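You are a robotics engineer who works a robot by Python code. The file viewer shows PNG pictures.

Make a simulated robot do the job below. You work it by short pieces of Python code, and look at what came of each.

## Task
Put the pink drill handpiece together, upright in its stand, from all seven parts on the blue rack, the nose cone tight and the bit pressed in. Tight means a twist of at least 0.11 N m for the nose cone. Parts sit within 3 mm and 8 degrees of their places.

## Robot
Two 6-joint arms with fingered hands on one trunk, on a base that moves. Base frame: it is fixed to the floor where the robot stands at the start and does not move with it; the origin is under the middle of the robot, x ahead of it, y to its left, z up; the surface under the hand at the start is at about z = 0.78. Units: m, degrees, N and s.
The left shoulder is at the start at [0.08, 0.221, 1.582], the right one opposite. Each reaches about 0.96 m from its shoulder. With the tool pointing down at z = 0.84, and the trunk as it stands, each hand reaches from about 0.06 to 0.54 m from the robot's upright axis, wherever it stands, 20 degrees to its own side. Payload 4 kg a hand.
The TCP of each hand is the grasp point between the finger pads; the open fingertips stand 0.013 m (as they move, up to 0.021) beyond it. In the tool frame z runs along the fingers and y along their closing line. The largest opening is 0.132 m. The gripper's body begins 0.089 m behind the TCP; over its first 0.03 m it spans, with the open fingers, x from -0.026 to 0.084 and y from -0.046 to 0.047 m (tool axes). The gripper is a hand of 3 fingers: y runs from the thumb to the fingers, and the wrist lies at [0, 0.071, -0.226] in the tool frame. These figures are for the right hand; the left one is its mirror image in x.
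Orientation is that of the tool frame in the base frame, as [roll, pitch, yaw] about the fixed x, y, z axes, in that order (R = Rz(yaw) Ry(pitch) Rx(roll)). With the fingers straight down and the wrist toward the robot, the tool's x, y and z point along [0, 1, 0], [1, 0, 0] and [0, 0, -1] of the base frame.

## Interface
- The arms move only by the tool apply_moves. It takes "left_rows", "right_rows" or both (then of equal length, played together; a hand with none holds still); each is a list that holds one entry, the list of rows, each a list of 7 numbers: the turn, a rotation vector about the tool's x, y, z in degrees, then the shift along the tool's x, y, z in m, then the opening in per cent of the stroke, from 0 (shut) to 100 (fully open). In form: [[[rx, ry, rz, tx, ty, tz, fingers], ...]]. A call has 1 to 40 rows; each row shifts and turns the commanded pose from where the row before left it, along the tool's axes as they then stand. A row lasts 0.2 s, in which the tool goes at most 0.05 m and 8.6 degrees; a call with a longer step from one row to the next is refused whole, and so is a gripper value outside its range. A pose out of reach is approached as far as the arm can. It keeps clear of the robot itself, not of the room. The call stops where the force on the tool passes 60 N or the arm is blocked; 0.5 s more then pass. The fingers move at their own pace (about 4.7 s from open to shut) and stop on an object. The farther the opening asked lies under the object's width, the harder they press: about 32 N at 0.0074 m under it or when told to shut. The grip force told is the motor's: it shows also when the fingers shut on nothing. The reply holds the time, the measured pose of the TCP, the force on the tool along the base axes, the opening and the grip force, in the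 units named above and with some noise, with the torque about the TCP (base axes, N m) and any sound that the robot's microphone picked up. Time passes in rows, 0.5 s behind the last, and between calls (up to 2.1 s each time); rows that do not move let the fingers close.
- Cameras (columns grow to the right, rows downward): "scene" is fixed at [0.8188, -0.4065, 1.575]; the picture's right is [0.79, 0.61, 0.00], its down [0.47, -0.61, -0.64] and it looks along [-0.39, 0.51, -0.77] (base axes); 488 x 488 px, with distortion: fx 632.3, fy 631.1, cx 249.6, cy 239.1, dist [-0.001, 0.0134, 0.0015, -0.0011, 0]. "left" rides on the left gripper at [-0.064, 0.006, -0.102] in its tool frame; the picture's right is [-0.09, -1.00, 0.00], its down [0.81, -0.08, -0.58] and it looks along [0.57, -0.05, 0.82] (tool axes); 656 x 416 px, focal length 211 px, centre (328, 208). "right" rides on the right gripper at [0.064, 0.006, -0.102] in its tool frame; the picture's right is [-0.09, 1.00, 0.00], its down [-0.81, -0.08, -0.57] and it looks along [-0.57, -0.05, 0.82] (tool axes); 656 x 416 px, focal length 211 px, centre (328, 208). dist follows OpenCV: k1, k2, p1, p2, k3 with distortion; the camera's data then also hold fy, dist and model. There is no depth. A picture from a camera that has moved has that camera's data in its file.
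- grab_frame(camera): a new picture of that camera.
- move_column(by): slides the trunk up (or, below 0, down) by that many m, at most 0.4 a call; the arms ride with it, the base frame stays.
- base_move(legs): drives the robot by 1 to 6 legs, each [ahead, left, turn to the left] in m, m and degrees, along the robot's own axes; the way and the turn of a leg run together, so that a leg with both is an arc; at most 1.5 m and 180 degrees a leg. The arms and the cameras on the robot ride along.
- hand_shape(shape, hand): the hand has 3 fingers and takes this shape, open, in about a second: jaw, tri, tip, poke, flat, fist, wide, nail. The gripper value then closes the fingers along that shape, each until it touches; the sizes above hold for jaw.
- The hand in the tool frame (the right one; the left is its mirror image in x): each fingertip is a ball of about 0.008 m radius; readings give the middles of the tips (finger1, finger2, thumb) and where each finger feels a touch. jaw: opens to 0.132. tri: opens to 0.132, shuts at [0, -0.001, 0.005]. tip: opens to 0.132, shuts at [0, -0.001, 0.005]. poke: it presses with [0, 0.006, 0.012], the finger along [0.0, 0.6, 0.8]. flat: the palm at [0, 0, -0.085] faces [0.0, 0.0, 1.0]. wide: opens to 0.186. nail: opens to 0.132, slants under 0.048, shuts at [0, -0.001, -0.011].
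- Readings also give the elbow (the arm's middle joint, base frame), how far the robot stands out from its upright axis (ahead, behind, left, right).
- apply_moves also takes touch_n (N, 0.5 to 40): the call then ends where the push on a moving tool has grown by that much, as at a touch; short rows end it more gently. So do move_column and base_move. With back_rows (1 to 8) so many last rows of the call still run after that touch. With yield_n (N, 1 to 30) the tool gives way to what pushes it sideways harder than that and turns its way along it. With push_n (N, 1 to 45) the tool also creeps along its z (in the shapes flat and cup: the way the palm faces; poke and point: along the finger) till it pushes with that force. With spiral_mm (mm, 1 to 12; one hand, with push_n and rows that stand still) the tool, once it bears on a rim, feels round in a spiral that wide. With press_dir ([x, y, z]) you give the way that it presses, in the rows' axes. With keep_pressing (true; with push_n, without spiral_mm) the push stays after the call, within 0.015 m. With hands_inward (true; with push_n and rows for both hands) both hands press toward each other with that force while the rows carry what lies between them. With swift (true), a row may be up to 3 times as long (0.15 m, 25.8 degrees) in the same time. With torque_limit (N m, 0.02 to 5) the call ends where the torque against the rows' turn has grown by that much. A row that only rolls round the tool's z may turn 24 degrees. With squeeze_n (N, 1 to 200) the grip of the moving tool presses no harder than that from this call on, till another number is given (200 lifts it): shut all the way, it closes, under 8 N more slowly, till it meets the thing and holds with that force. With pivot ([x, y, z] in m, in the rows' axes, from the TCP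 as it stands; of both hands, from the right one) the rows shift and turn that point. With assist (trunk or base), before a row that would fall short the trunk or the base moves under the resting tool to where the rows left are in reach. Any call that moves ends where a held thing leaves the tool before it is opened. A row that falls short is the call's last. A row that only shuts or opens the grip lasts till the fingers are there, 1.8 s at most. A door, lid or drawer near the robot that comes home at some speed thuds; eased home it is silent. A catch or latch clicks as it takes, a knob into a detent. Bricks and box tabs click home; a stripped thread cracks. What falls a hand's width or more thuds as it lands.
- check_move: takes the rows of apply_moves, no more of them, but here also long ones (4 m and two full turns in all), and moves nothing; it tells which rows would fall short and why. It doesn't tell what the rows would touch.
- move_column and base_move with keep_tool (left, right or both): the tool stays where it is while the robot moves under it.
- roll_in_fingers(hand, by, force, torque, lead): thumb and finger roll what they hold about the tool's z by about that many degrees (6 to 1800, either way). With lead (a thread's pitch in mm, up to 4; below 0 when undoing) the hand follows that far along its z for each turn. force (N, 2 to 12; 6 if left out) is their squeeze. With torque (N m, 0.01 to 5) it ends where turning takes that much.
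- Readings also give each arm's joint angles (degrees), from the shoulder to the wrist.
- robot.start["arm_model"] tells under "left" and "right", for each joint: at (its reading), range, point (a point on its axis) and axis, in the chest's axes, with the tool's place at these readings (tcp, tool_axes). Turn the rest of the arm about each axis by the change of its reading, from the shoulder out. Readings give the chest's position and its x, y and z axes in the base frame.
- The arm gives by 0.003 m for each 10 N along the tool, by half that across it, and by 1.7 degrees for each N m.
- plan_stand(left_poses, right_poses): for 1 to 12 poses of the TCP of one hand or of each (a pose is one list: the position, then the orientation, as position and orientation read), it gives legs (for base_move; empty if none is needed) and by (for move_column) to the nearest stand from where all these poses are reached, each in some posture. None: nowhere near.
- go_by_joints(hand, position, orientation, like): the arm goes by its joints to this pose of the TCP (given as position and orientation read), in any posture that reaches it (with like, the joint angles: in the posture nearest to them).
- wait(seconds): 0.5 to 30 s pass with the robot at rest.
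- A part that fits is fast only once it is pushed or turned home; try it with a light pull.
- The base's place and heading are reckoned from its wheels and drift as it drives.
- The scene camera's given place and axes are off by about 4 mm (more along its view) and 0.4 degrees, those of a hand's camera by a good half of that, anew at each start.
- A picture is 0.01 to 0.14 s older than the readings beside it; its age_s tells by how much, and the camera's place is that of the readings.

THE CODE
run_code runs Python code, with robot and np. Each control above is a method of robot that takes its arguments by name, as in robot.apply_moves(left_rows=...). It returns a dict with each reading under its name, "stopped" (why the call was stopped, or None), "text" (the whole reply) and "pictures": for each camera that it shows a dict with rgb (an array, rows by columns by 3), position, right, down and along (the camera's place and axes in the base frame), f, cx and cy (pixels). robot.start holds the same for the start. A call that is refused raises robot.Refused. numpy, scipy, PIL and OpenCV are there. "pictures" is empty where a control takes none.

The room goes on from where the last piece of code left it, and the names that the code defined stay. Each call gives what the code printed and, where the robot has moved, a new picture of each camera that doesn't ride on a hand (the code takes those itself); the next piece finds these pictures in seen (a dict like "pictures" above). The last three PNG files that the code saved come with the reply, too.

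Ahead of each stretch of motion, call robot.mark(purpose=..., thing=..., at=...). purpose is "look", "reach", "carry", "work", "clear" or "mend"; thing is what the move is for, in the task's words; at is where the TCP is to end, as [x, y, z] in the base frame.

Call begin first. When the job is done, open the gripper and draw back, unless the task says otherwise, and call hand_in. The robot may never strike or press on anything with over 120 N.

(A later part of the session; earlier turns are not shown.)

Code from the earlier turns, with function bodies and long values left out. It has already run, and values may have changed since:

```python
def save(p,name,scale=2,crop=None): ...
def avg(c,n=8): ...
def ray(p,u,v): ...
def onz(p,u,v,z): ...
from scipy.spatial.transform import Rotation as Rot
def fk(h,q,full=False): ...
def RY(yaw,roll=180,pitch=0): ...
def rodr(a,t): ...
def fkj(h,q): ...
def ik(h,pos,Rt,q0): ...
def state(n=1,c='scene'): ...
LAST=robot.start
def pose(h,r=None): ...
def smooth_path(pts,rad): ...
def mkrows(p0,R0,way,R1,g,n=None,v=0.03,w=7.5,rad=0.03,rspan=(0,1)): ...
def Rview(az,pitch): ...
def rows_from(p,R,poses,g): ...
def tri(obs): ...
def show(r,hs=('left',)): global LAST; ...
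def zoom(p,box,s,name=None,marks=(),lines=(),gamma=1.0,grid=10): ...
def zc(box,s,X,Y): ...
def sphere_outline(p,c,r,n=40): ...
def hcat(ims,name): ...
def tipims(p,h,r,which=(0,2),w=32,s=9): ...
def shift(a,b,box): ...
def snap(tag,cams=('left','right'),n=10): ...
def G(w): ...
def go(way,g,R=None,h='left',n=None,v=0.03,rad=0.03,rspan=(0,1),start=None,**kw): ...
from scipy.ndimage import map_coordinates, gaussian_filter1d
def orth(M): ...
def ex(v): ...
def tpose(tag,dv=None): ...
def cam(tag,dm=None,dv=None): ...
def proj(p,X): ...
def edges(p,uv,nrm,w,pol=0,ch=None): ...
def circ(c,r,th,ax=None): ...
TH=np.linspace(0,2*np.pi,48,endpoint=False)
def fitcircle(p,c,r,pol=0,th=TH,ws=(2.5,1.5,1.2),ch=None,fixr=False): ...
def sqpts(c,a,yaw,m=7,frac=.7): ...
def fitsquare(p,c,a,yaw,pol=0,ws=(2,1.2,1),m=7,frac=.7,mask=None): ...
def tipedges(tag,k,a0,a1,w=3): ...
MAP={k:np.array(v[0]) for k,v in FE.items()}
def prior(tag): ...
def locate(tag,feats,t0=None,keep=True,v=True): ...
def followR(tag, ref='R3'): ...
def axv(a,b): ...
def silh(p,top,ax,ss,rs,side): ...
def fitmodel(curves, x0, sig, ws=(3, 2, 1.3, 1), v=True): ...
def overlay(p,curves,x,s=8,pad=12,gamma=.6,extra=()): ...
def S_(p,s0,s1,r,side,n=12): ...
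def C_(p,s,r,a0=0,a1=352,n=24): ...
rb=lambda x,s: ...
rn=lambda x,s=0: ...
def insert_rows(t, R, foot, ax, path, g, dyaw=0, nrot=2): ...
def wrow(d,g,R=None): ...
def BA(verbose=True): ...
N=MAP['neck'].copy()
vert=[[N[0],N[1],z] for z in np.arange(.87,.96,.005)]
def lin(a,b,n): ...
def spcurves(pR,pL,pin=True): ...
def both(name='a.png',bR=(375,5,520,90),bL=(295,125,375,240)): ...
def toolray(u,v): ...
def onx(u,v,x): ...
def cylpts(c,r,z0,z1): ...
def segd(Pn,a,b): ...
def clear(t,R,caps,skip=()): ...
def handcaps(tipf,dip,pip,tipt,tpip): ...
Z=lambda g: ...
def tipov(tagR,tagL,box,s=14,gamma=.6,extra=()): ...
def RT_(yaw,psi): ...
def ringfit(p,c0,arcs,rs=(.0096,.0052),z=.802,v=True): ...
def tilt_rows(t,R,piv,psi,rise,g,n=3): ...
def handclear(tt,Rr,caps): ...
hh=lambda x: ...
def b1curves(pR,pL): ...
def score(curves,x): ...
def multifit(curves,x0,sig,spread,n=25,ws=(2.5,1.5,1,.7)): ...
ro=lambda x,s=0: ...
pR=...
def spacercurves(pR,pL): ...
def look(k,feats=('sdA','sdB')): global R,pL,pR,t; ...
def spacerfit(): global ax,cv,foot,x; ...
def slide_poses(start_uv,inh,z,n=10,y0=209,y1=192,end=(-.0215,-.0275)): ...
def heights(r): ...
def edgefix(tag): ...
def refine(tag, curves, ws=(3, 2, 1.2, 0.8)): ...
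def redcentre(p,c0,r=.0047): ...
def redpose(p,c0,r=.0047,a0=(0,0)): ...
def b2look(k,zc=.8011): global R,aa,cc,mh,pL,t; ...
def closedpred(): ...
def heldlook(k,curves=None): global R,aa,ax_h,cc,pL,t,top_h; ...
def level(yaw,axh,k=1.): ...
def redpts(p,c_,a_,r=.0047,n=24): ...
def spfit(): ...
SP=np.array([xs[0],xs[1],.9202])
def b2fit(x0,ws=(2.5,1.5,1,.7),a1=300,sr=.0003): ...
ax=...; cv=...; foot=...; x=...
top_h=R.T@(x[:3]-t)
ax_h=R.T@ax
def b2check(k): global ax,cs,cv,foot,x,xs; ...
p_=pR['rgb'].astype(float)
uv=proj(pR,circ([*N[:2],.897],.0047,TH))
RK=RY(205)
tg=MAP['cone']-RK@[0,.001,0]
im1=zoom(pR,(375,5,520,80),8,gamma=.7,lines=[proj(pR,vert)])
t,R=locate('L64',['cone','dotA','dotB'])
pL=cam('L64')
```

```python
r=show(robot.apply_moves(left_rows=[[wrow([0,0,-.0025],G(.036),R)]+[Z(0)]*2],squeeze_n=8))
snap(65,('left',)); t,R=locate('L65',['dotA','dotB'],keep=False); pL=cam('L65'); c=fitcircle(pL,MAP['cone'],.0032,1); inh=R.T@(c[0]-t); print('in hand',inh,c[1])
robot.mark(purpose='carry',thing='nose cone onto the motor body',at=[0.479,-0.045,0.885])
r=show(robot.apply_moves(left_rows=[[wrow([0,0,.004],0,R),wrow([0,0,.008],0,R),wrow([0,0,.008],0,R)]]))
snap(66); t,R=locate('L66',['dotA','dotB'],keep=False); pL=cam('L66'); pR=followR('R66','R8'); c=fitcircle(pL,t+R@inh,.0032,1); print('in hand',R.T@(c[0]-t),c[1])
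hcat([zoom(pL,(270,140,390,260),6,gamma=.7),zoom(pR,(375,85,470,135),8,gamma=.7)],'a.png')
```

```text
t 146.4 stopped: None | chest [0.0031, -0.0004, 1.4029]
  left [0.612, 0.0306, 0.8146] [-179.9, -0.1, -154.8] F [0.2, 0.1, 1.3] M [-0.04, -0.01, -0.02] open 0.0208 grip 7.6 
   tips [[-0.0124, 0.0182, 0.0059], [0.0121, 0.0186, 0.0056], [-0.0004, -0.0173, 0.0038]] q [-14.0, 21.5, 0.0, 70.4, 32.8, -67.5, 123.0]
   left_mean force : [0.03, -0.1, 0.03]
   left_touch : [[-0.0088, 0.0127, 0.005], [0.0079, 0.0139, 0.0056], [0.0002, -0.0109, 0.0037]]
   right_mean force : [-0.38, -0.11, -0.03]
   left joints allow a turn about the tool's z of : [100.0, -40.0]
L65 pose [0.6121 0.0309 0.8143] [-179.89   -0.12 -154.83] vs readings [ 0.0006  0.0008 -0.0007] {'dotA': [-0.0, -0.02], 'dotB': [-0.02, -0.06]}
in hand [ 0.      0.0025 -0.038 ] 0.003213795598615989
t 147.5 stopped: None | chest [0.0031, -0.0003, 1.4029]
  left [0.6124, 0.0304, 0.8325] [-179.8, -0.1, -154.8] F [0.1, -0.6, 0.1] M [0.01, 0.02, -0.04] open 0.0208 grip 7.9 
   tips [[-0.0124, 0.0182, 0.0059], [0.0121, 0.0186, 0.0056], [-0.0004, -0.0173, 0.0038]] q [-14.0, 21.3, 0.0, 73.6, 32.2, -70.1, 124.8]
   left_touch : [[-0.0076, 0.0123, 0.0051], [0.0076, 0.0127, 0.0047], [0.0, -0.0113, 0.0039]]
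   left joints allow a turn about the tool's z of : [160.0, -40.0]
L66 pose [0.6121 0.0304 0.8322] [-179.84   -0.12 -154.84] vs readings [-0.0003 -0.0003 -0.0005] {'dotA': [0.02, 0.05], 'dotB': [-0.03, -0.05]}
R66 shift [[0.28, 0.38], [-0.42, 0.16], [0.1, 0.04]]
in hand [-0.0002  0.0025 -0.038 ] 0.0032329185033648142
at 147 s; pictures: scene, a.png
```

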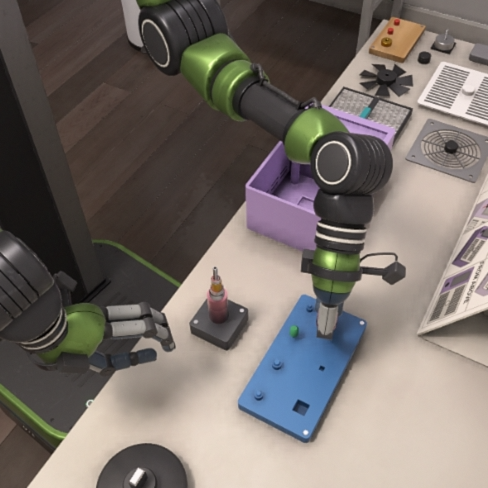

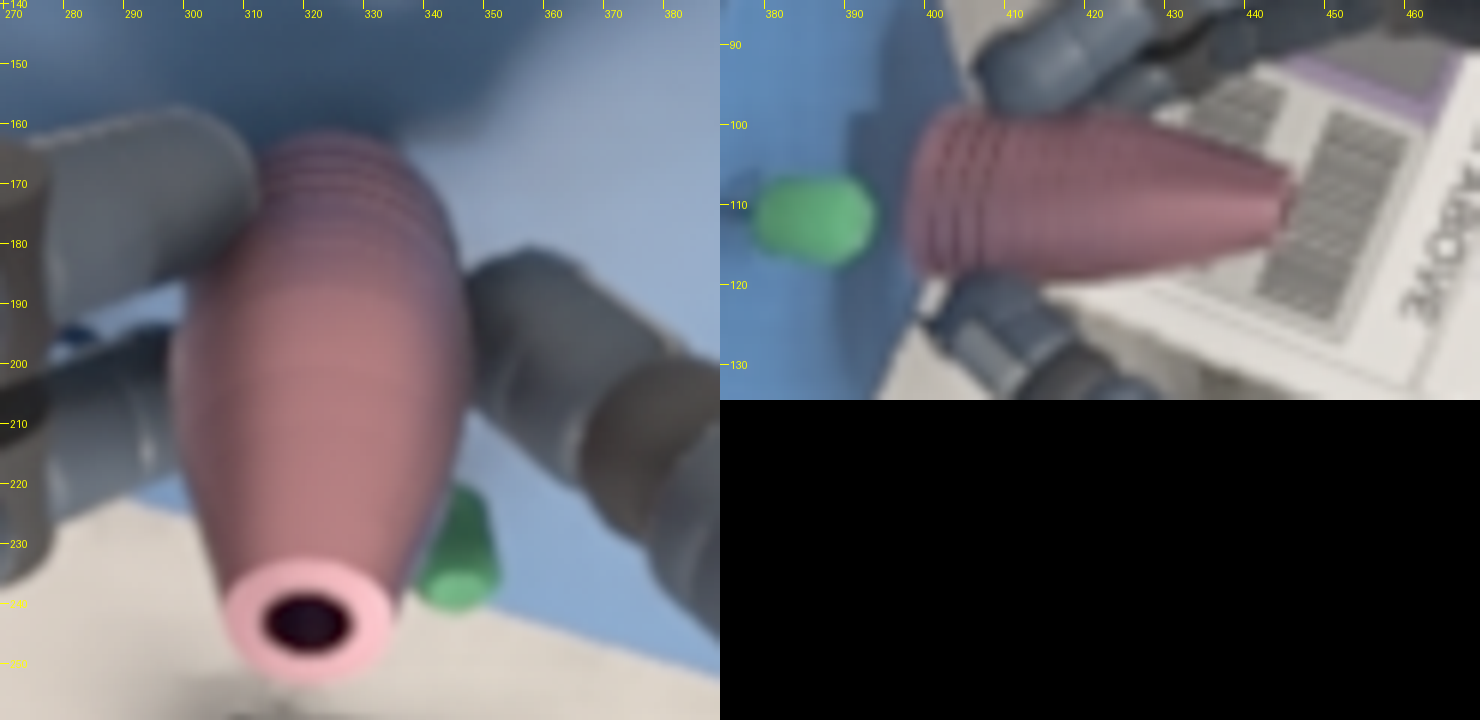

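```python
capsT=handcaps((.029,.005),(.041,-.0134),(.05,-.045),(-.03,.004),(-.055,-.0427))
for cz in (1.40,1.50,1.575):
    q=np.array([-30,10,0,100,20,-80,150.]); s=''
    for yaw in range(225,-100,-15):
        q,e,sv=ik('left',np.array([.479,-.045,.882])-[.0065,-.001,cz],RY(yaw),q)
        if e<1e-3: s+=f'{yaw}({q[5]:.0f},{q[6]:.0f}) '
    print(cz,s)
print([(yaw,round(float(handclear(np.array([.479,-.045,.878]),RY(yaw),capsT)),3)) for yaw in range(225,-100,-15)])
Rp=RY(213); tg=np.array([SP[0],SP[1],.985])-Rp@inh
go([t+[0,0,.07],[0.53,-0.015,tg[2]+.012],[tg[0],tg[1],tg[2]+.008],tg],0,R=Rp,start=(t,R),n=14,rad=.04); print(tg)
look(67)
both(bR=(470,0,656,75),bL=(285,115,365,260))
```

```text
1.4 225(-70,167) 210(-74,150) 195(-80,135) 180(-88,121) 165(-96,109) 150(-105,97) 135(-114,85) -30(-109,-91) -45(-101,-103) -60(-92,-115) -75(-84,-128) -90(-77,-142) 
1.5 225(-54,164) 210(-59,143) 195(-66,126) 180(-75,111) 165(-84,98) 150(-93,86) 135(-101,74) 120(-108,61) 105(-114,48) 0(-111,-55) -15(-104,-68) -30(-97,-80) -45(-88,-92) -60(-79,-105) -75(-70,-119) -90(-62,-135) 
1.575 225(-41,160) 210(-47,136) 195(-55,118) 180(-64,102) 165(-73,89) 150(-81,77) 135(-89,64) 120(-94,52) 105(-98,39) 90(-100,27) 75(-99,14) 60(-96,3) 45(-97,-8) 30(-100,-21) 15(-99,-33) 0(-96,-46) -15(-92,-58) -30(-85,-71) -45(-77,-83) -60(-69,-96) -75(-59,-110) -90(-50,-127) 
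[(225, 0.055), (210, 0.041), (195, 0.03), (180, 0.025), (165, 0.027), (150, 0.035), (135, 0.048), (120, 0.05), (105, 0.038), (90, 0.029), (75, 0.027), (60, 0.03), (45, 0.04), (30, 0.032), (15, 0.028), (0, 0.03), (-15, 0.028), (-30, 0.029), (-45, 0.036), (-60, 0.047), (-75, 0.061), (-90, 0.061)]
t 150.8 stopped: None | chest [0.0026, -0.0006, 1.4029]
  left [0.4812, -0.0454, 0.9482] [-179.9, -0.2, -147.4] F [0.6, 0.5, -0.3] M [-0.01, -0.01, -0.02] open 0.0208 grip 8.1 
   tips [[-0.0124, 0.0182, 0.0059], [0.0121, 0.0186, 0.0056], [-0.0004, -0.0173, 0.0038]] q [-29.6, 9.5, 0.0, 110.1, 17.6, -83.3, 156.0]
   left_touch : [[-0.0075, 0.0129, 0.004], [0.0079, 0.0132, 0.0055], [-0.0005, -0.0113, 0.0042]]
   left joints allow a turn about the tool's z of : [60.0, -10.0]
[ 0.4807 -0.046   0.947 ]
R67 shift [[0.3, -0.12], [-0.29, -0.07], [0.14, -0.06]]
L67 pose [ 0.4806 -0.0447  0.9487] [ 179.98   -0.16 -147.38] vs readings [ 0.0001  0.0009 -0.    ] {'sdA': [0.03, -0.11], 'sdB': [-0.12, 0.06]}
at 151 s; pictures: scene, a.png
```

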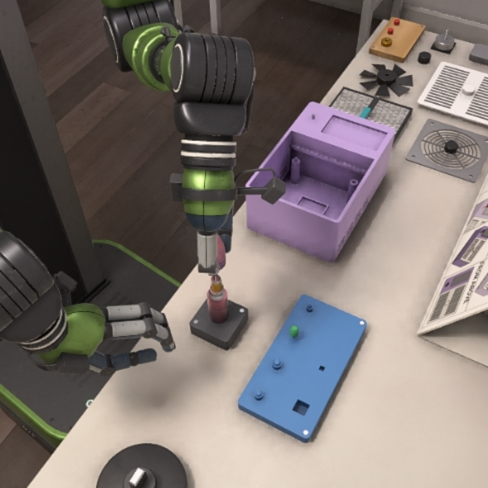

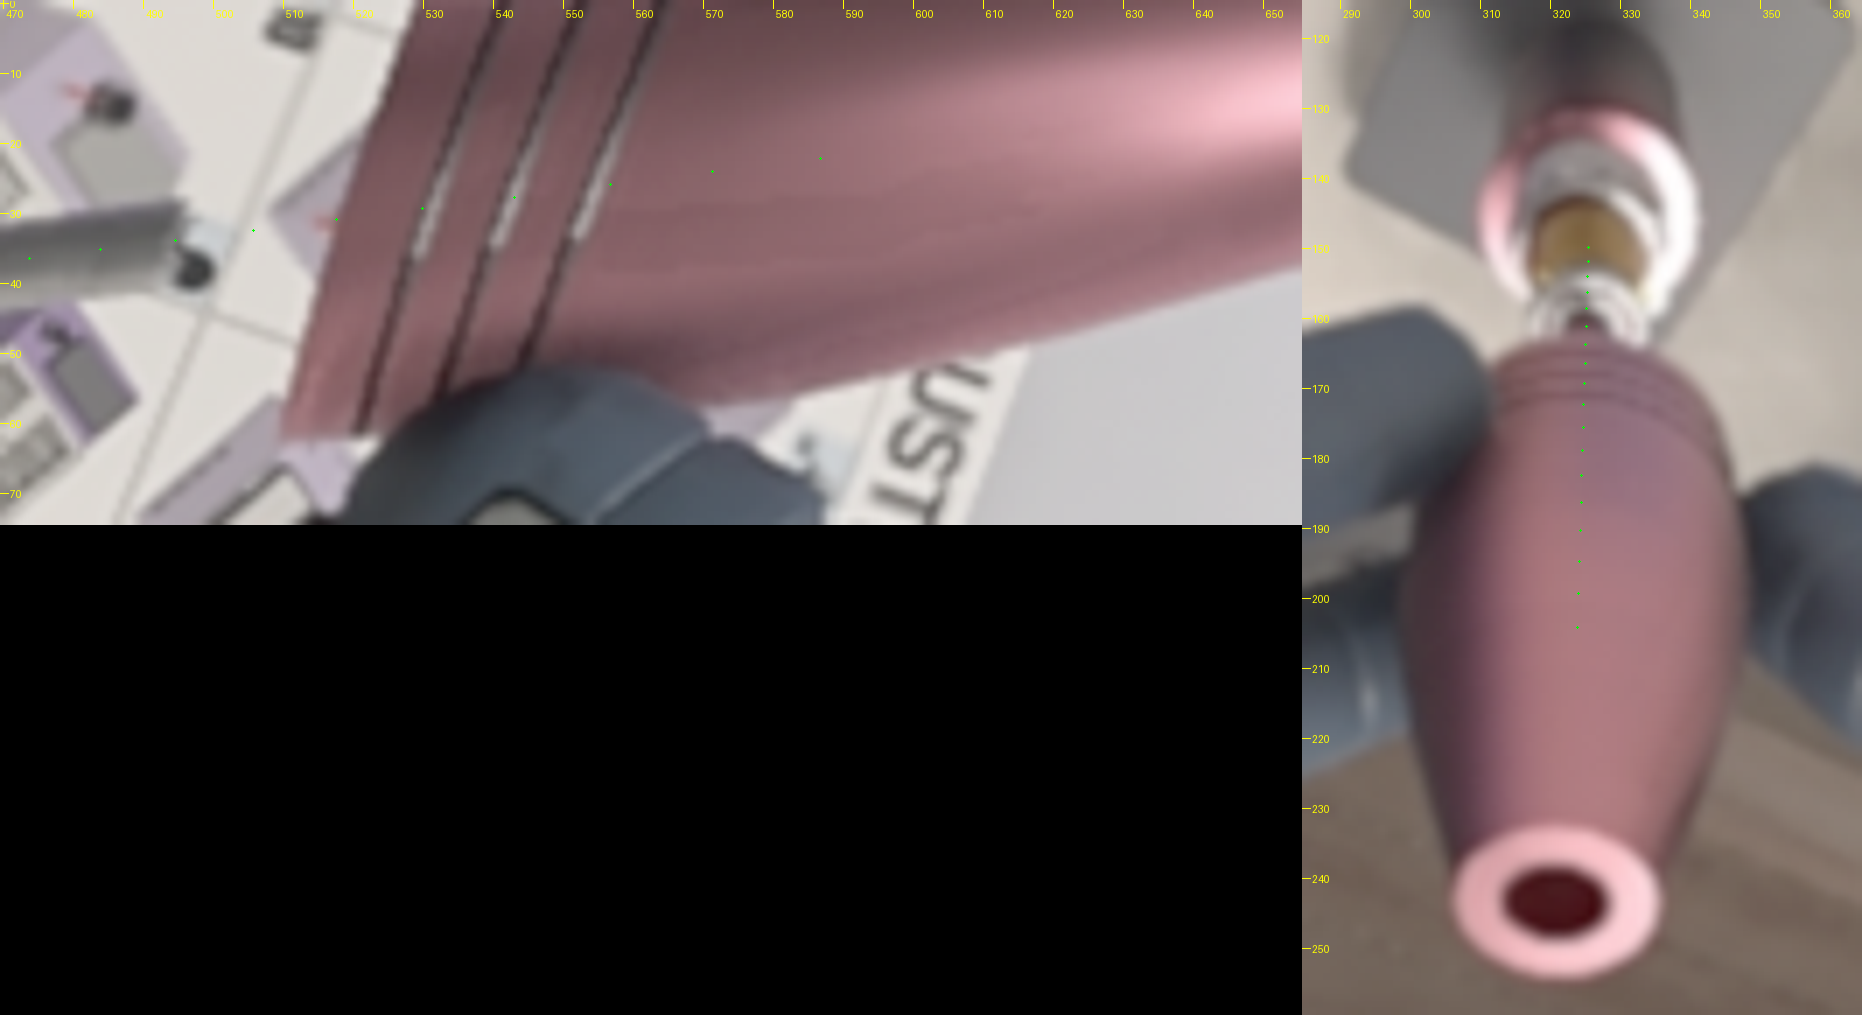

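```python
CL=.0563
def conecurves(pR,pL,top=True):
    c=[C_(pL,0,.0032),C_(pL,0,lambda x:x[7]),C_(pL,hh,ro,5,75,10),S_(pL,.034,.05,ro,-1,8),S_(pL,.032,.042,ro,1,6),C_(pR,hh,ro,190,315,16),S_(pR,.05,.0555,ro,1,4)]
    if top: c+=[S_(pR,.05,.0555,ro,-1,4),S_(pR,.001,.012,lambda x,s:x[7]+x[8]*s,1,8),S_(pR,.001,.012,lambda x,s:x[7]+x[8]*s,-1,8),C_(pR,0,lambda x:x[7],0,110,8)]
    return c
def conefit(top=True,show_=True):
    global x,cv,ax,foot
    a=R@ax_h; cv=conecurves(pR,pL,top)
    x=fitmodel(cv,[*(t+R@top_h),a[0],a[1],CL,.0135,.0062,.27],[.002,.002,.002,.05,.05,.0005,.0002,.0002,.05],ws=(2.5,1.5,1,.8))
    ax=axv(*x[3:5]); foot=x[:3]-ax*x[5]; print('tilt',np.degrees(x[3:5]),'foot',foot,'top',x[:3],'N',N)
    if show_: hcat([overlay(pR,cv,x,6,10),overlay(pL,cv,x,6,10)],'a.png')
top_h=inh.copy(); ax_h=np.array([0,0,-1.]); conefit(False,False); top_h=R.T@(x[:3]-t); ax_h=R.T@ax
rows,end=insert_rows(t,R,foot,ax,[[*N[:2],z] for z in (.927,.922,.917,.912,.907,.902,.897,.892,.888,.885)],0,nrot=2)
show(robot.apply_moves(left_rows=[rows],touch_n=3))
look(68,('sdA',)); conefit()
```

```text
fit [ 0.4798 -0.0423  0.9871  0.0084  0.0239  0.0561  0.0139  0.0062  0.27  ] 
  sd [0.0003 0.0002 0.0003 0.0057 0.0044 0.0004 0.0001 0.0001 0.05  ] [(24, 0.02), (24, -0.0), (7, -0.05), (8, 0.06), (5, -0.07), (16, -0.0), (4, 0.04)]
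tilt [0.4815 1.3665] foot [ 0.4793 -0.0437  0.9309] top [ 0.4798 -0.0423  0.9871] N [ 0.479  -0.0439  0.8683]
t 153.2 stopped: None | chest [0.0024, -0.0005, 1.4029]
  left [0.4803, -0.0464, 0.903] [179.0, 1.1, -147.3] F [0.5, -0.7, 0.0] M [0.0, -0.01, -0.04] open 0.0208 grip 8.0 
   tips [[-0.0124, 0.0182, 0.0059], [0.0121, 0.0186, 0.0056], [-0.0004, -0.0173, 0.0038]] q [-30.7, 7.4, 0.0, 105.0, 16.0, -76.4, 154.2]
   left_touch : [[-0.0072, 0.0125, 0.0048], [0.008, 0.0128, 0.0053], [0.0003, -0.011, 0.0038]]
   left joints allow a turn about the tool's z of : [70.0, -10.0]
R68 shift [[0.33, -0.04], [-0.24, -0.01], [0.12, -0.0]]
L68 pose [ 0.4801 -0.0468  0.9036] [ 179.07    1.21 -147.34] vs readings [-0.0003  0.0004  0.    ] {'sdA': [-0.06, -0.0]}
fit [ 0.4786 -0.0455  0.9418  0.0013  0.0056  0.0557  0.0138  0.0061  0.2881] 
  sd [0.0001 0.0001 0.0001 0.0032 0.0033 0.0002 0.0001 0.0001 0.0131] [(24, -0.06), (24, -0.01), (8, -0.21), (8, 0.23), (4, -0.48), (16, 0.07), (3, -0.04), (4, -0.2), (7, 0.46), (8, 0.19), (8, 0.23)]
tilt [0.0756 0.3235] foot [ 0.4785 -0.0458  0.8861] top [ 0.4786 -0.0455  0.9418] N [ 0.479  -0.0439  0.8683]
at 153 s; pictures: scene, a.png
```

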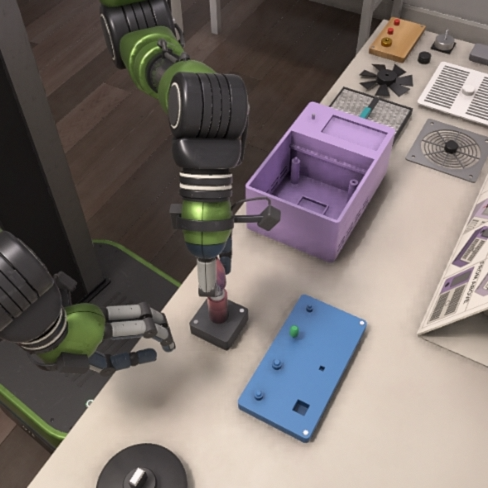

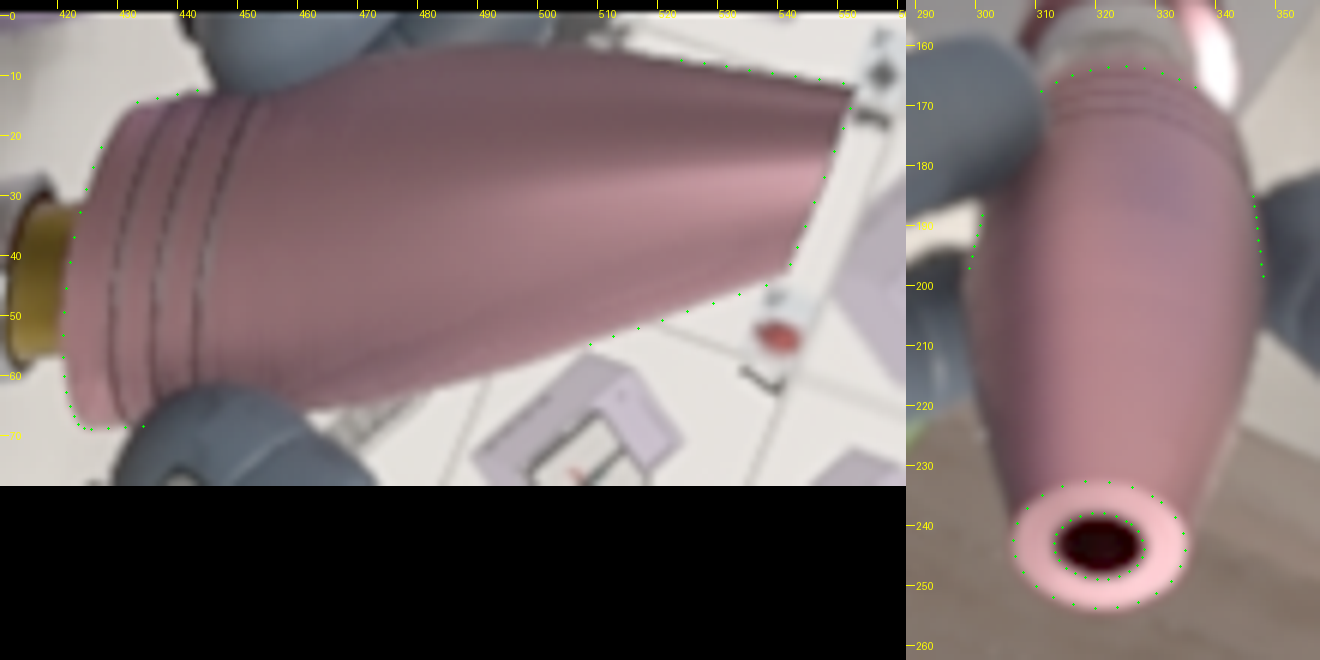

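```python
top_h=R.T@(x[:3]-t); ax_h=R.T@ax; CL=.0558
rows=[wrow([.0003,.0011,-.002],0,R),wrow([0,0,-.003],0,R)]+[wrow([0,0,-.0032],0,R)]*3
show(robot.apply_moves(left_rows=[rows],touch_n=3))
look(69,('sdA',)); conefit()
```

```text
t 155.0 stopped: None | chest [0.0025, -0.0006, 1.4029]
  left [0.4813, -0.0471, 0.8859] [179.0, 1.1, -147.3] F [0.4, 0.0, 0.4] M [0.0, -0.02, 0.0] open 0.0208 grip 7.5 
   tips [[-0.0124, 0.0182, 0.0059], [0.0121, 0.0186, 0.0056], [-0.0004, -0.0173, 0.0038]] q [-30.6, 6.8, 0.0, 103.0, 16.2, -74.0, 153.4]
   left_touch : [[-0.0075, 0.0125, 0.0052], [0.008, 0.0127, 0.0057], [-0.0002, -0.011, 0.0032]]
   left joints allow a turn about the tool's z of : [80.0, -10.0]
R69 shift [[0.34, -0.11], [-0.06, -0.02], [0.13, -0.01]]
L69 pose [ 0.4804 -0.0468  0.8866] [ 179.03    1.14 -147.33] vs readings [ 0.      0.0006 -0.    ] {'sdA': [-0.04, -0.03]}
fit [ 0.4795 -0.045   0.9254 -0.0105 -0.0106  0.0562  0.0137  0.0062  0.2984] 
  sd [0.0001 0.0001 0.0001 0.0034 0.0032 0.0002 0.0001 0.0001 0.0186] [(24, -0.06), (24, -0.07), (10, 0.06), (8, 0.24), (6, 0.24), (14, -0.04), (3, 0.16), (2, 0.18), (3, 0.42), (7, 0.34), (8, 0.13)]
tilt [-0.6024 -0.6054] foot [ 0.4801 -0.0444  0.8692] top [ 0.4795 -0.045   0.9254] N [ 0.479  -0.0439  0.8683]
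at 155 s; pictures: scene, a.png
```

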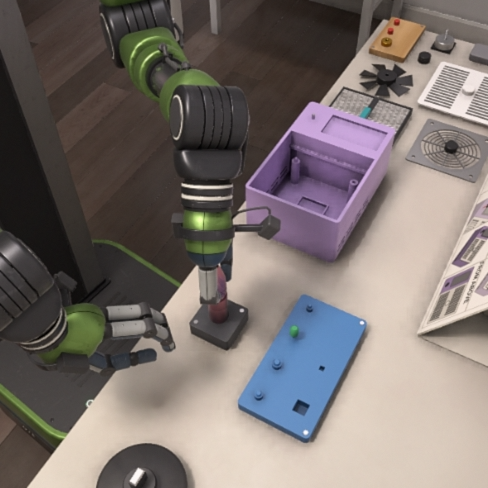

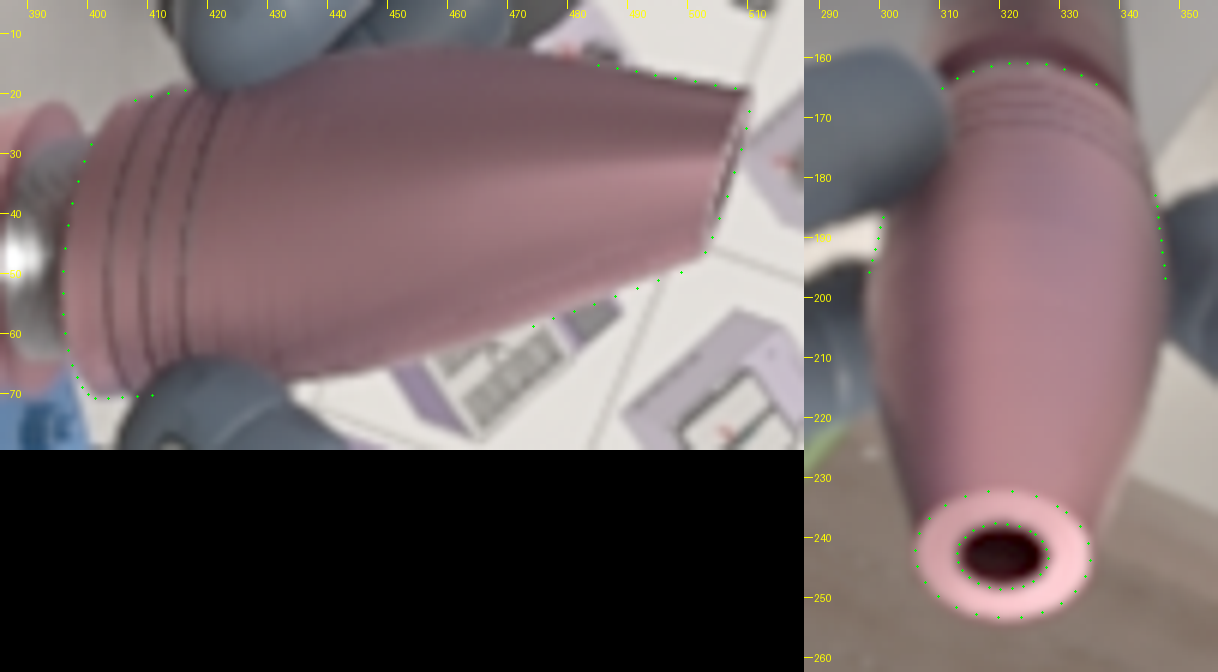

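```python
look(70); conefit()
print(t, Rot.from_matrix(R).as_euler('xyz',degrees=True)); print(LAST['text'])
from PIL import Image
Image.fromarray(pR['rgb']).resize((1312,832),Image.LANCZOS).save('b.png')
Image.fromarray(pL['rgb']).resize((1312,832),Image.LANCZOS).save('c.png')
```

```text
R70 shift [[0.35, -0.1], [-0.06, -0.02], [0.14, -0.01]]
L70 pose [ 0.4804 -0.0468  0.8866] [ 179.03    1.14 -147.33] vs readings [ 0.      0.0006 -0.    ] {'sdA': [-0.04, -0.03]}
fit [ 0.4795 -0.045   0.9254 -0.0088 -0.0097  0.0562  0.0138  0.0062  0.2996] 
  sd [0.0001 0.0001 0.0001 0.0031 0.0032 0.0002 0.0001 0.0001 0.0173] [(24, -0.05), (24, -0.07), (10, 0.05), (8, 0.16), (5, 0.32), (14, -0.04), (3, -0.02), (3, 0.28), (3, 0.41), (7, 0.33), (8, 0.12)]
tilt [-0.5042 -0.5584] foot [ 0.48   -0.0445  0.8692] top [ 0.4795 -0.045   0.9254] N [ 0.479  -0.0439  0.8683]
[ 0.4804 -0.0468  0.8866] [ 179.0311    1.1431 -147.3305]
clock: 155.0
left_position: [0.4813, -0.0471, 0.8859]
left_orientation: [179.0, 1.1, -147.3]
left_force: [0.4, 0.0, 0.4]
left_moment: [0.0, -0.02, 0.0]
left_opening: 0.0208
left_grip_force: 7.5
left_shape: tip
left_fingertips: [[-0.0124, 0.0182, 0.0059], [0.0121, 0.0186, 0.0056], [-0.0004, -0.0173, 0.0038]]
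left_touch: [[-0.0075, 0.0125, 0.0052], [0.008, 0.0127, 0.0057], [-0.0002, -0.011, 0.0032]]
left_joint angles: [-30.6, 6.8, 0.0, 103.0, 16.2, -74.0, 153.4]
left_elbow: [0.1517, 0.1792, 1.0365]
right_position: [0.4765, -0.1617, 0.8807]
right_orientation: [130.1, 0.0, 147.1]
right_force: [0.5, 0.1, -0.3]
right_moment: [-0.01, -0.01, 0.04]
right_opening: 0.0193
right_grip_force: 0.1
right_shape: jaw
right_fingertips: [[0.0112, 0.018, 0.0043], [-0.0116, 0.0179, 0.0057], [0.0001, -0.0183, 0.0043]]
right_joint angles: [8.2, -7.5, 0.0, 112.9, 9.2, -100.9, -63.2]
right_elbow: [0.0663, -0.2203, 1.0258]
left joints allow a turn about the tool's z of: [80.0, -10.0]
trunk travel left (down, up): [-0.655, 0.185]
robot x, y, heading: [0.0029, -0.0016, -0.1]
stands out: [0.556, 0.29, 0.318, 0.317]
chest position: [0.0025, -0.0006, 1.4029]
chest axes: [[1.0, 0.0, -0.0018], [0.0, 1.0, 0.0006], [0.0018, -0.0006, 1.0]]
at 155 s; pictures: a.png, b.png, c.png
```

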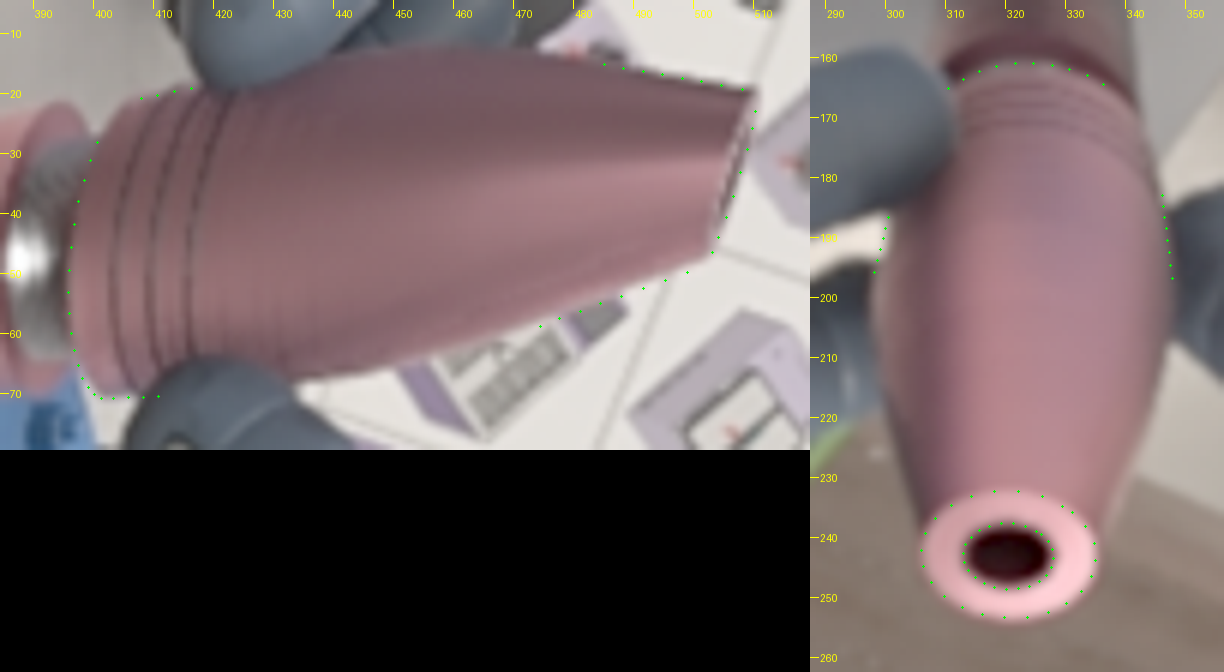

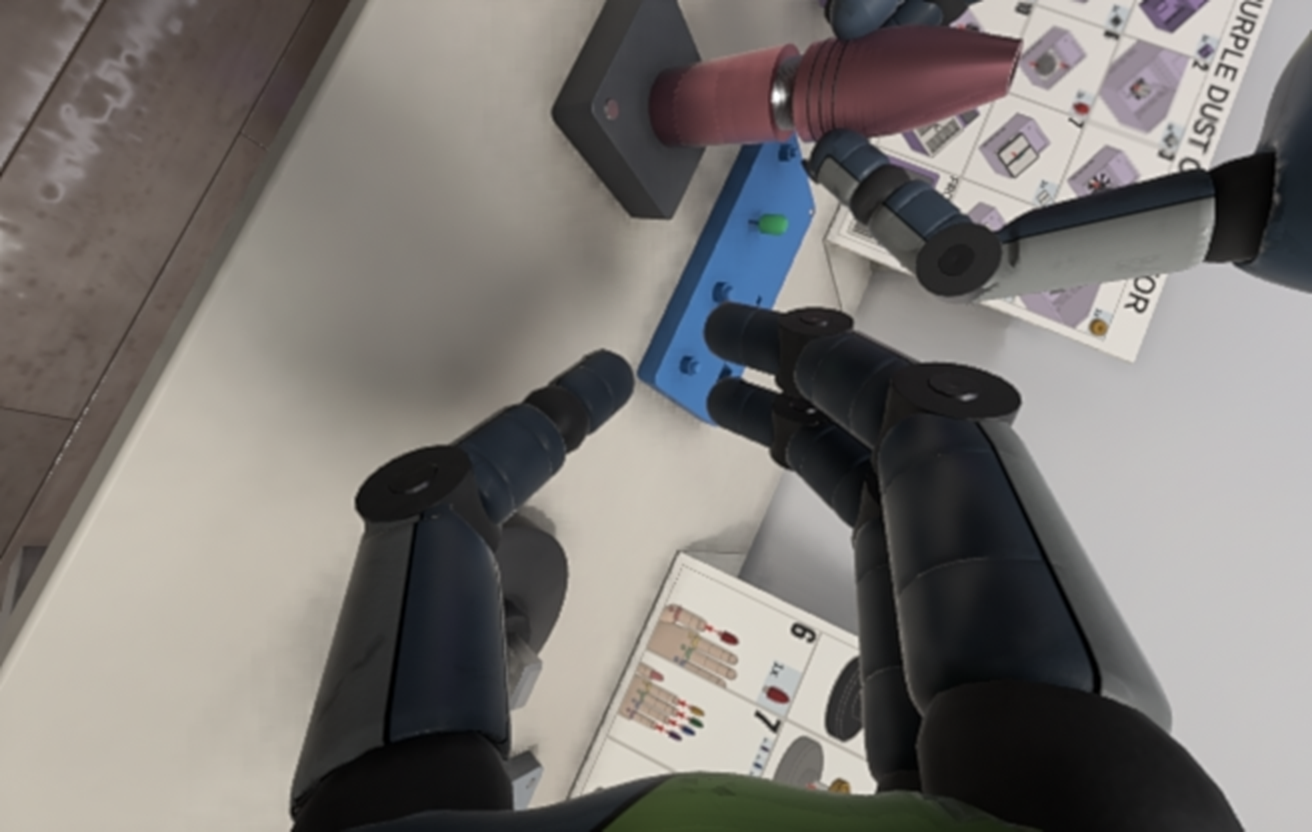

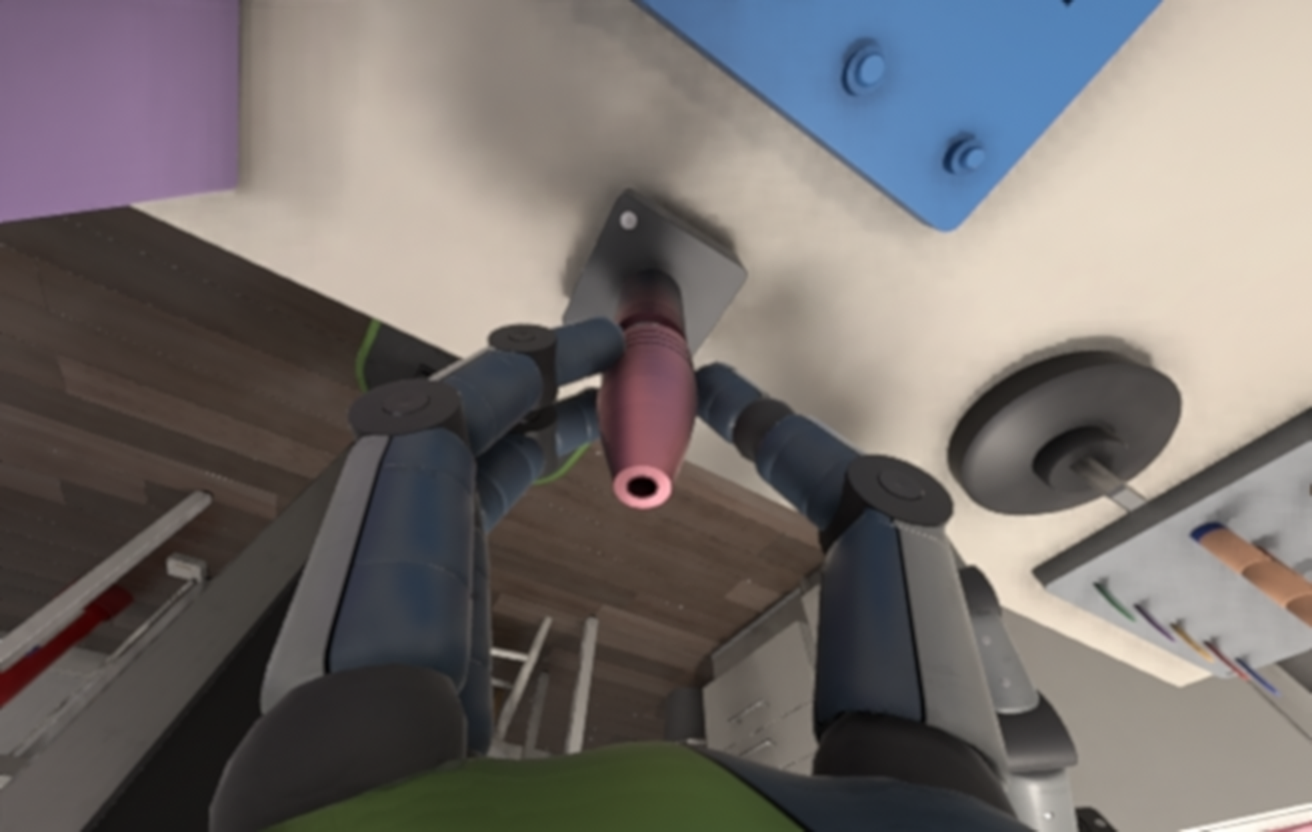

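```python
robot.mark(purpose='carry',thing='nose cone',at=[0.4796,-0.046,0.881])
rows=[wrow([-.0005,.0004,0],0,R),wrow([-.0004,.0004,-.0003],0,R)]+[wrow([0,0,-.0007],0,R)]*12
r=show(robot.apply_moves(left_rows=[rows],touch_n=2.5))
look(71); conefit()
```

```text
t 157.7 stopped: stopped in row 11 (left hand): the force on the tool changed by as much as was asked; the commanded pose now lies on the row's line, as far along as the tool got | chest [0.0019, -0.0015, 1.404]
  left [0.4796, -0.044, 0.8823] [179.1, 1.1, -147.3] F [0.2, -3.1, 0.0] M [-0.02, -0.02, 0.02] open 0.0202 grip 7.6 
   tips [[-0.0123, 0.0163, 0.0048], [0.0125, 0.0177, 0.0056], [-0.0003, -0.0184, 0.0045]] q [-30.4, 6.4, 0.0, 102.7, 16.5, -73.2, 153.0]
   left_touch : [[-0.0083, 0.0126, 0.0044], [0.0078, 0.0131, 0.0059], [0.0004, -0.0113, 0.0044]]
   left joints allow a turn about the tool's z of : [80.0, -10.0]
   stopped in row 11 (left hand) : the force on the tool changed by as much as was asked; the commanded pose now lies on the row's line, as far along as the tool got
R71 shift [[0.53, -0.4], [0.08, -0.28], [0.2, -0.09]]
L71 pose [ 0.4799 -0.0448  0.8833] [ 179.21    1.16 -147.35] vs readings [ 0.0008 -0.0002 -0.0001] {'sdA': [0.06, -0.04]}
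fit [ 0.4783 -0.0443  0.9204 -0.0129 -0.0082  0.0561  0.0139  0.0063  0.2615] 
  sd [0.0001 0.0001 0.0001 0.0035 0.0032 0.0002 0.0001 0.0001 0.0145] [(19, 0.24), (24, 0.03), (10, 0.04), (7, 0.14), (6, -0.03), (14, -0.01), (3, 0.24), (3, -0.09), (5, 0.04), (5, 0.08), (6, 0.03)]
tilt [-0.7406 -0.4686] foot [ 0.479  -0.0439  0.8643] top [ 0.4783 -0.0443  0.9204] N [ 0.479  -0.0439  0.8683]
at 158 s; pictures: scene, a.png
```

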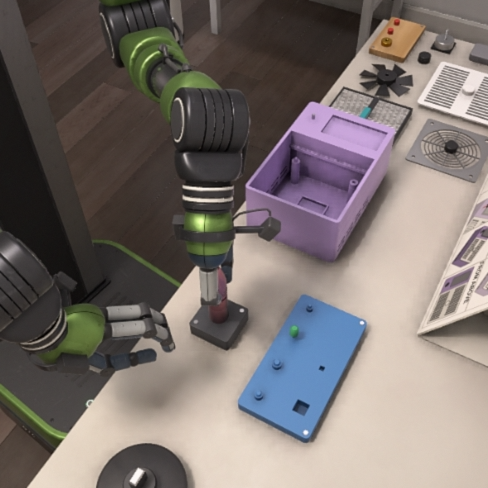

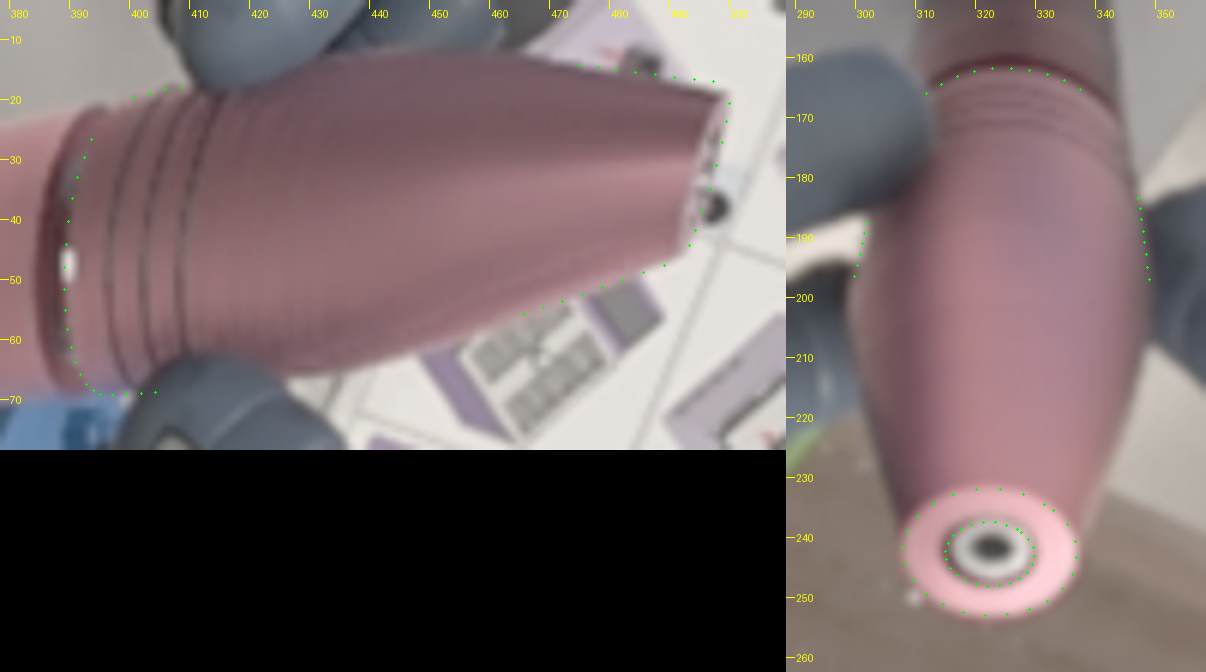

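```python
rows=[wrow([0,-.0004,-.0002],0,R),wrow([0,-.0003,-.0004],0,R)]+[wrow([0,0,-.0006],0,R)]*9
r=show(robot.apply_moves(left_rows=[rows],touch_n=4))
look(72); conefit()
```

```text
t 159.9 stopped: stopped in row 9 (left hand): the force on the tool changed by as much as was asked; the commanded pose now lies on the row's line, as far along as the tool got | chest [0.0016, -0.0011, 1.4039]
  left [0.4797, -0.0443, 0.882] [179.0, 1.1, -147.3] F [0.0, -0.4, 1.2] M [0.0, 0.03, 0.0] open 0.0207 grip 8.1 
   tips [[-0.0123, 0.0163, 0.0048], [0.0125, 0.0177, 0.0056], [-0.0003, -0.0184, 0.0045]] q [-30.5, 6.5, 0.0, 102.5, 16.4, -73.2, 153.0]
   left_touch : [[-0.0081, 0.0123, 0.0048], [0.0076, 0.0132, 0.0051], [0.0005, -0.0099, 0.0046]]
   left joints allow a turn about the tool's z of : [80.0, -10.0]
   stopped in row 9 (left hand) : the force on the tool changed by as much as was asked; the commanded pose now lies on the row's line, as far along as the tool got
R72 shift [[0.45, -0.09], [0.05, -0.08], [0.23, -0.07]]
L72 pose [ 0.4801 -0.0451  0.883 ] [ 179.12    1.15 -147.36] vs readings [ 0.0008 -0.0003 -0.0001] {'sdA': [0.06, -0.04]}
fit [ 0.4784 -0.0445  0.9205 -0.0128 -0.0085  0.0562  0.0139  0.0063  0.2758] 
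  sd [0.0001 0.0001 0.0001 0.0042 0.0032 0.0002 0.0001 0.0001 0.0135] [(19, 0.23), (24, 0.08), (9, 0.04), (7, 0.16), (4, -0.03), (14, -0.02), (3, 0.32), (0, None), (4, 0.07), (6, -0.18), (8, 0.02)]
tilt [-0.7348 -0.4852] foot [ 0.4791 -0.044   0.8643] top [ 0.4784 -0.0445  0.9205] N [ 0.479  -0.0439  0.8683]
at 160 s; pictures: scene, a.png
```

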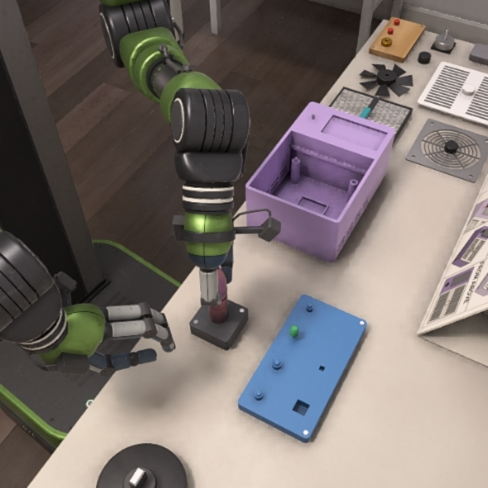

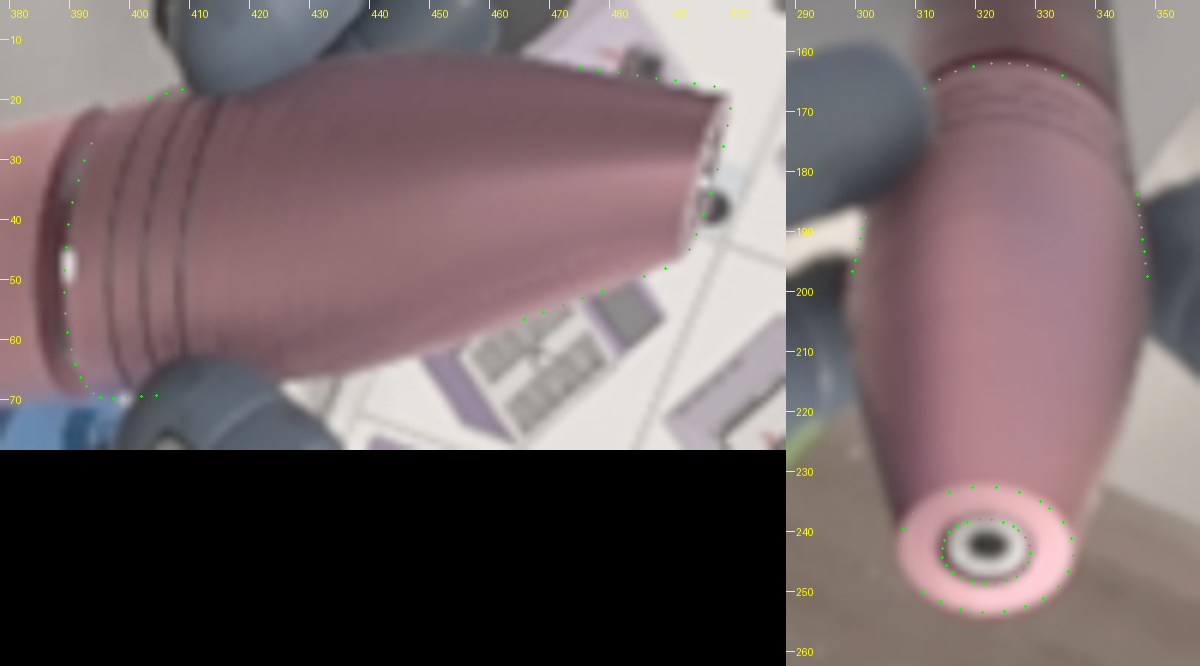

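```python
def turn_rows(t,R,c,deg,g,dz=0.,step=8.0,dxy=(0,0)):
    # clockwise (seen from above) for deg>0, about the vertical through c
    n=int(np.ceil(abs(deg)/step)); c=np.array([c[0],c[1],t[2]]); poses=[]
    for i in range(1,n+1):
        u=i/n; Q=Rot.from_euler('z',-deg*u,degrees=True).as_matrix()
        poses.append((c+Q@(t-c)+np.array([dxy[0],dxy[1],dz])*u,Q@R))
    return rows_from(t,R,poses,g),poses[-1]
robot.mark(purpose='work',thing='nose cone',at=[0.479,-0.045,0.882])
rows,end=turn_rows(t,R,(0.479,-0.0441),76,0)
print(robot.check_move(left_rows=[rows])['text'])
r=show(robot.apply_moves(left_rows=[rows],push_n=3,torque_limit=0.1))
look(73); conefit()
```

```text
every row is in reach
left fingertips at the last pose, as now bent (base frame): [[0.499, -0.041, 0.877], [0.482, -0.024, 0.876], [0.466, -0.059, 0.877]]
t 162.6 stopped: None | chest [0.0017, -0.0013, 1.404]
  left [0.4776, -0.0452, 0.8809] [178.8, 1.4, 136.7] F [-0.4, -1.3, 2.1] M [-0.03, 0.0, 0.02] open 0.0206 grip 8.1 
   tips [[-0.0123, 0.0163, 0.0048], [0.0119, 0.0185, 0.0043], [-0.0003, -0.0184, 0.0045]] q [-26.0, 17.1, 0.0, 88.2, 40.5, -111.6, 85.6]
   left_touch : [[-0.0083, 0.0119, 0.0047], [0.0076, 0.0134, 0.0037], [0.0003, -0.0109, 0.0035]]
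   left joints allow a turn about the tool's z of : [0.0, -90.0]
R73 shift [[0.44, 0.19], [-0.18, -0.17], [0.17, -0.17]]
L73 pose [ 0.4782 -0.0451  0.8819] [178.84   1.37 136.75] vs readings [0.0003 0.0005 0.0002] {'sdA': [-0.07, 0.2], 'sdB': [0.0, -0.18]}
fit [ 0.4795 -0.0435  0.92    0.0083  0.0159  0.0559  0.0138  0.0062  0.299 ] 
  sd [0.0001 0.0001 0.0002 0.0038 0.0042 0.0002 0.0001 0.0001 0.023 ] [(19, -0.11), (8, -0.02), (4, 0.12), (8, 0.15), (6, -0.09), (11, -0.01), (4, 0.18), (2, -0.61), (7, 0.08), (0, None), (3, 0.07)]
tilt [0.4738 0.9121] foot [ 0.479  -0.0444  0.8641] top [ 0.4795 -0.0435  0.92  ] N [ 0.479  -0.0439  0.8683]
at 163 s; pictures: scene, a.png
```

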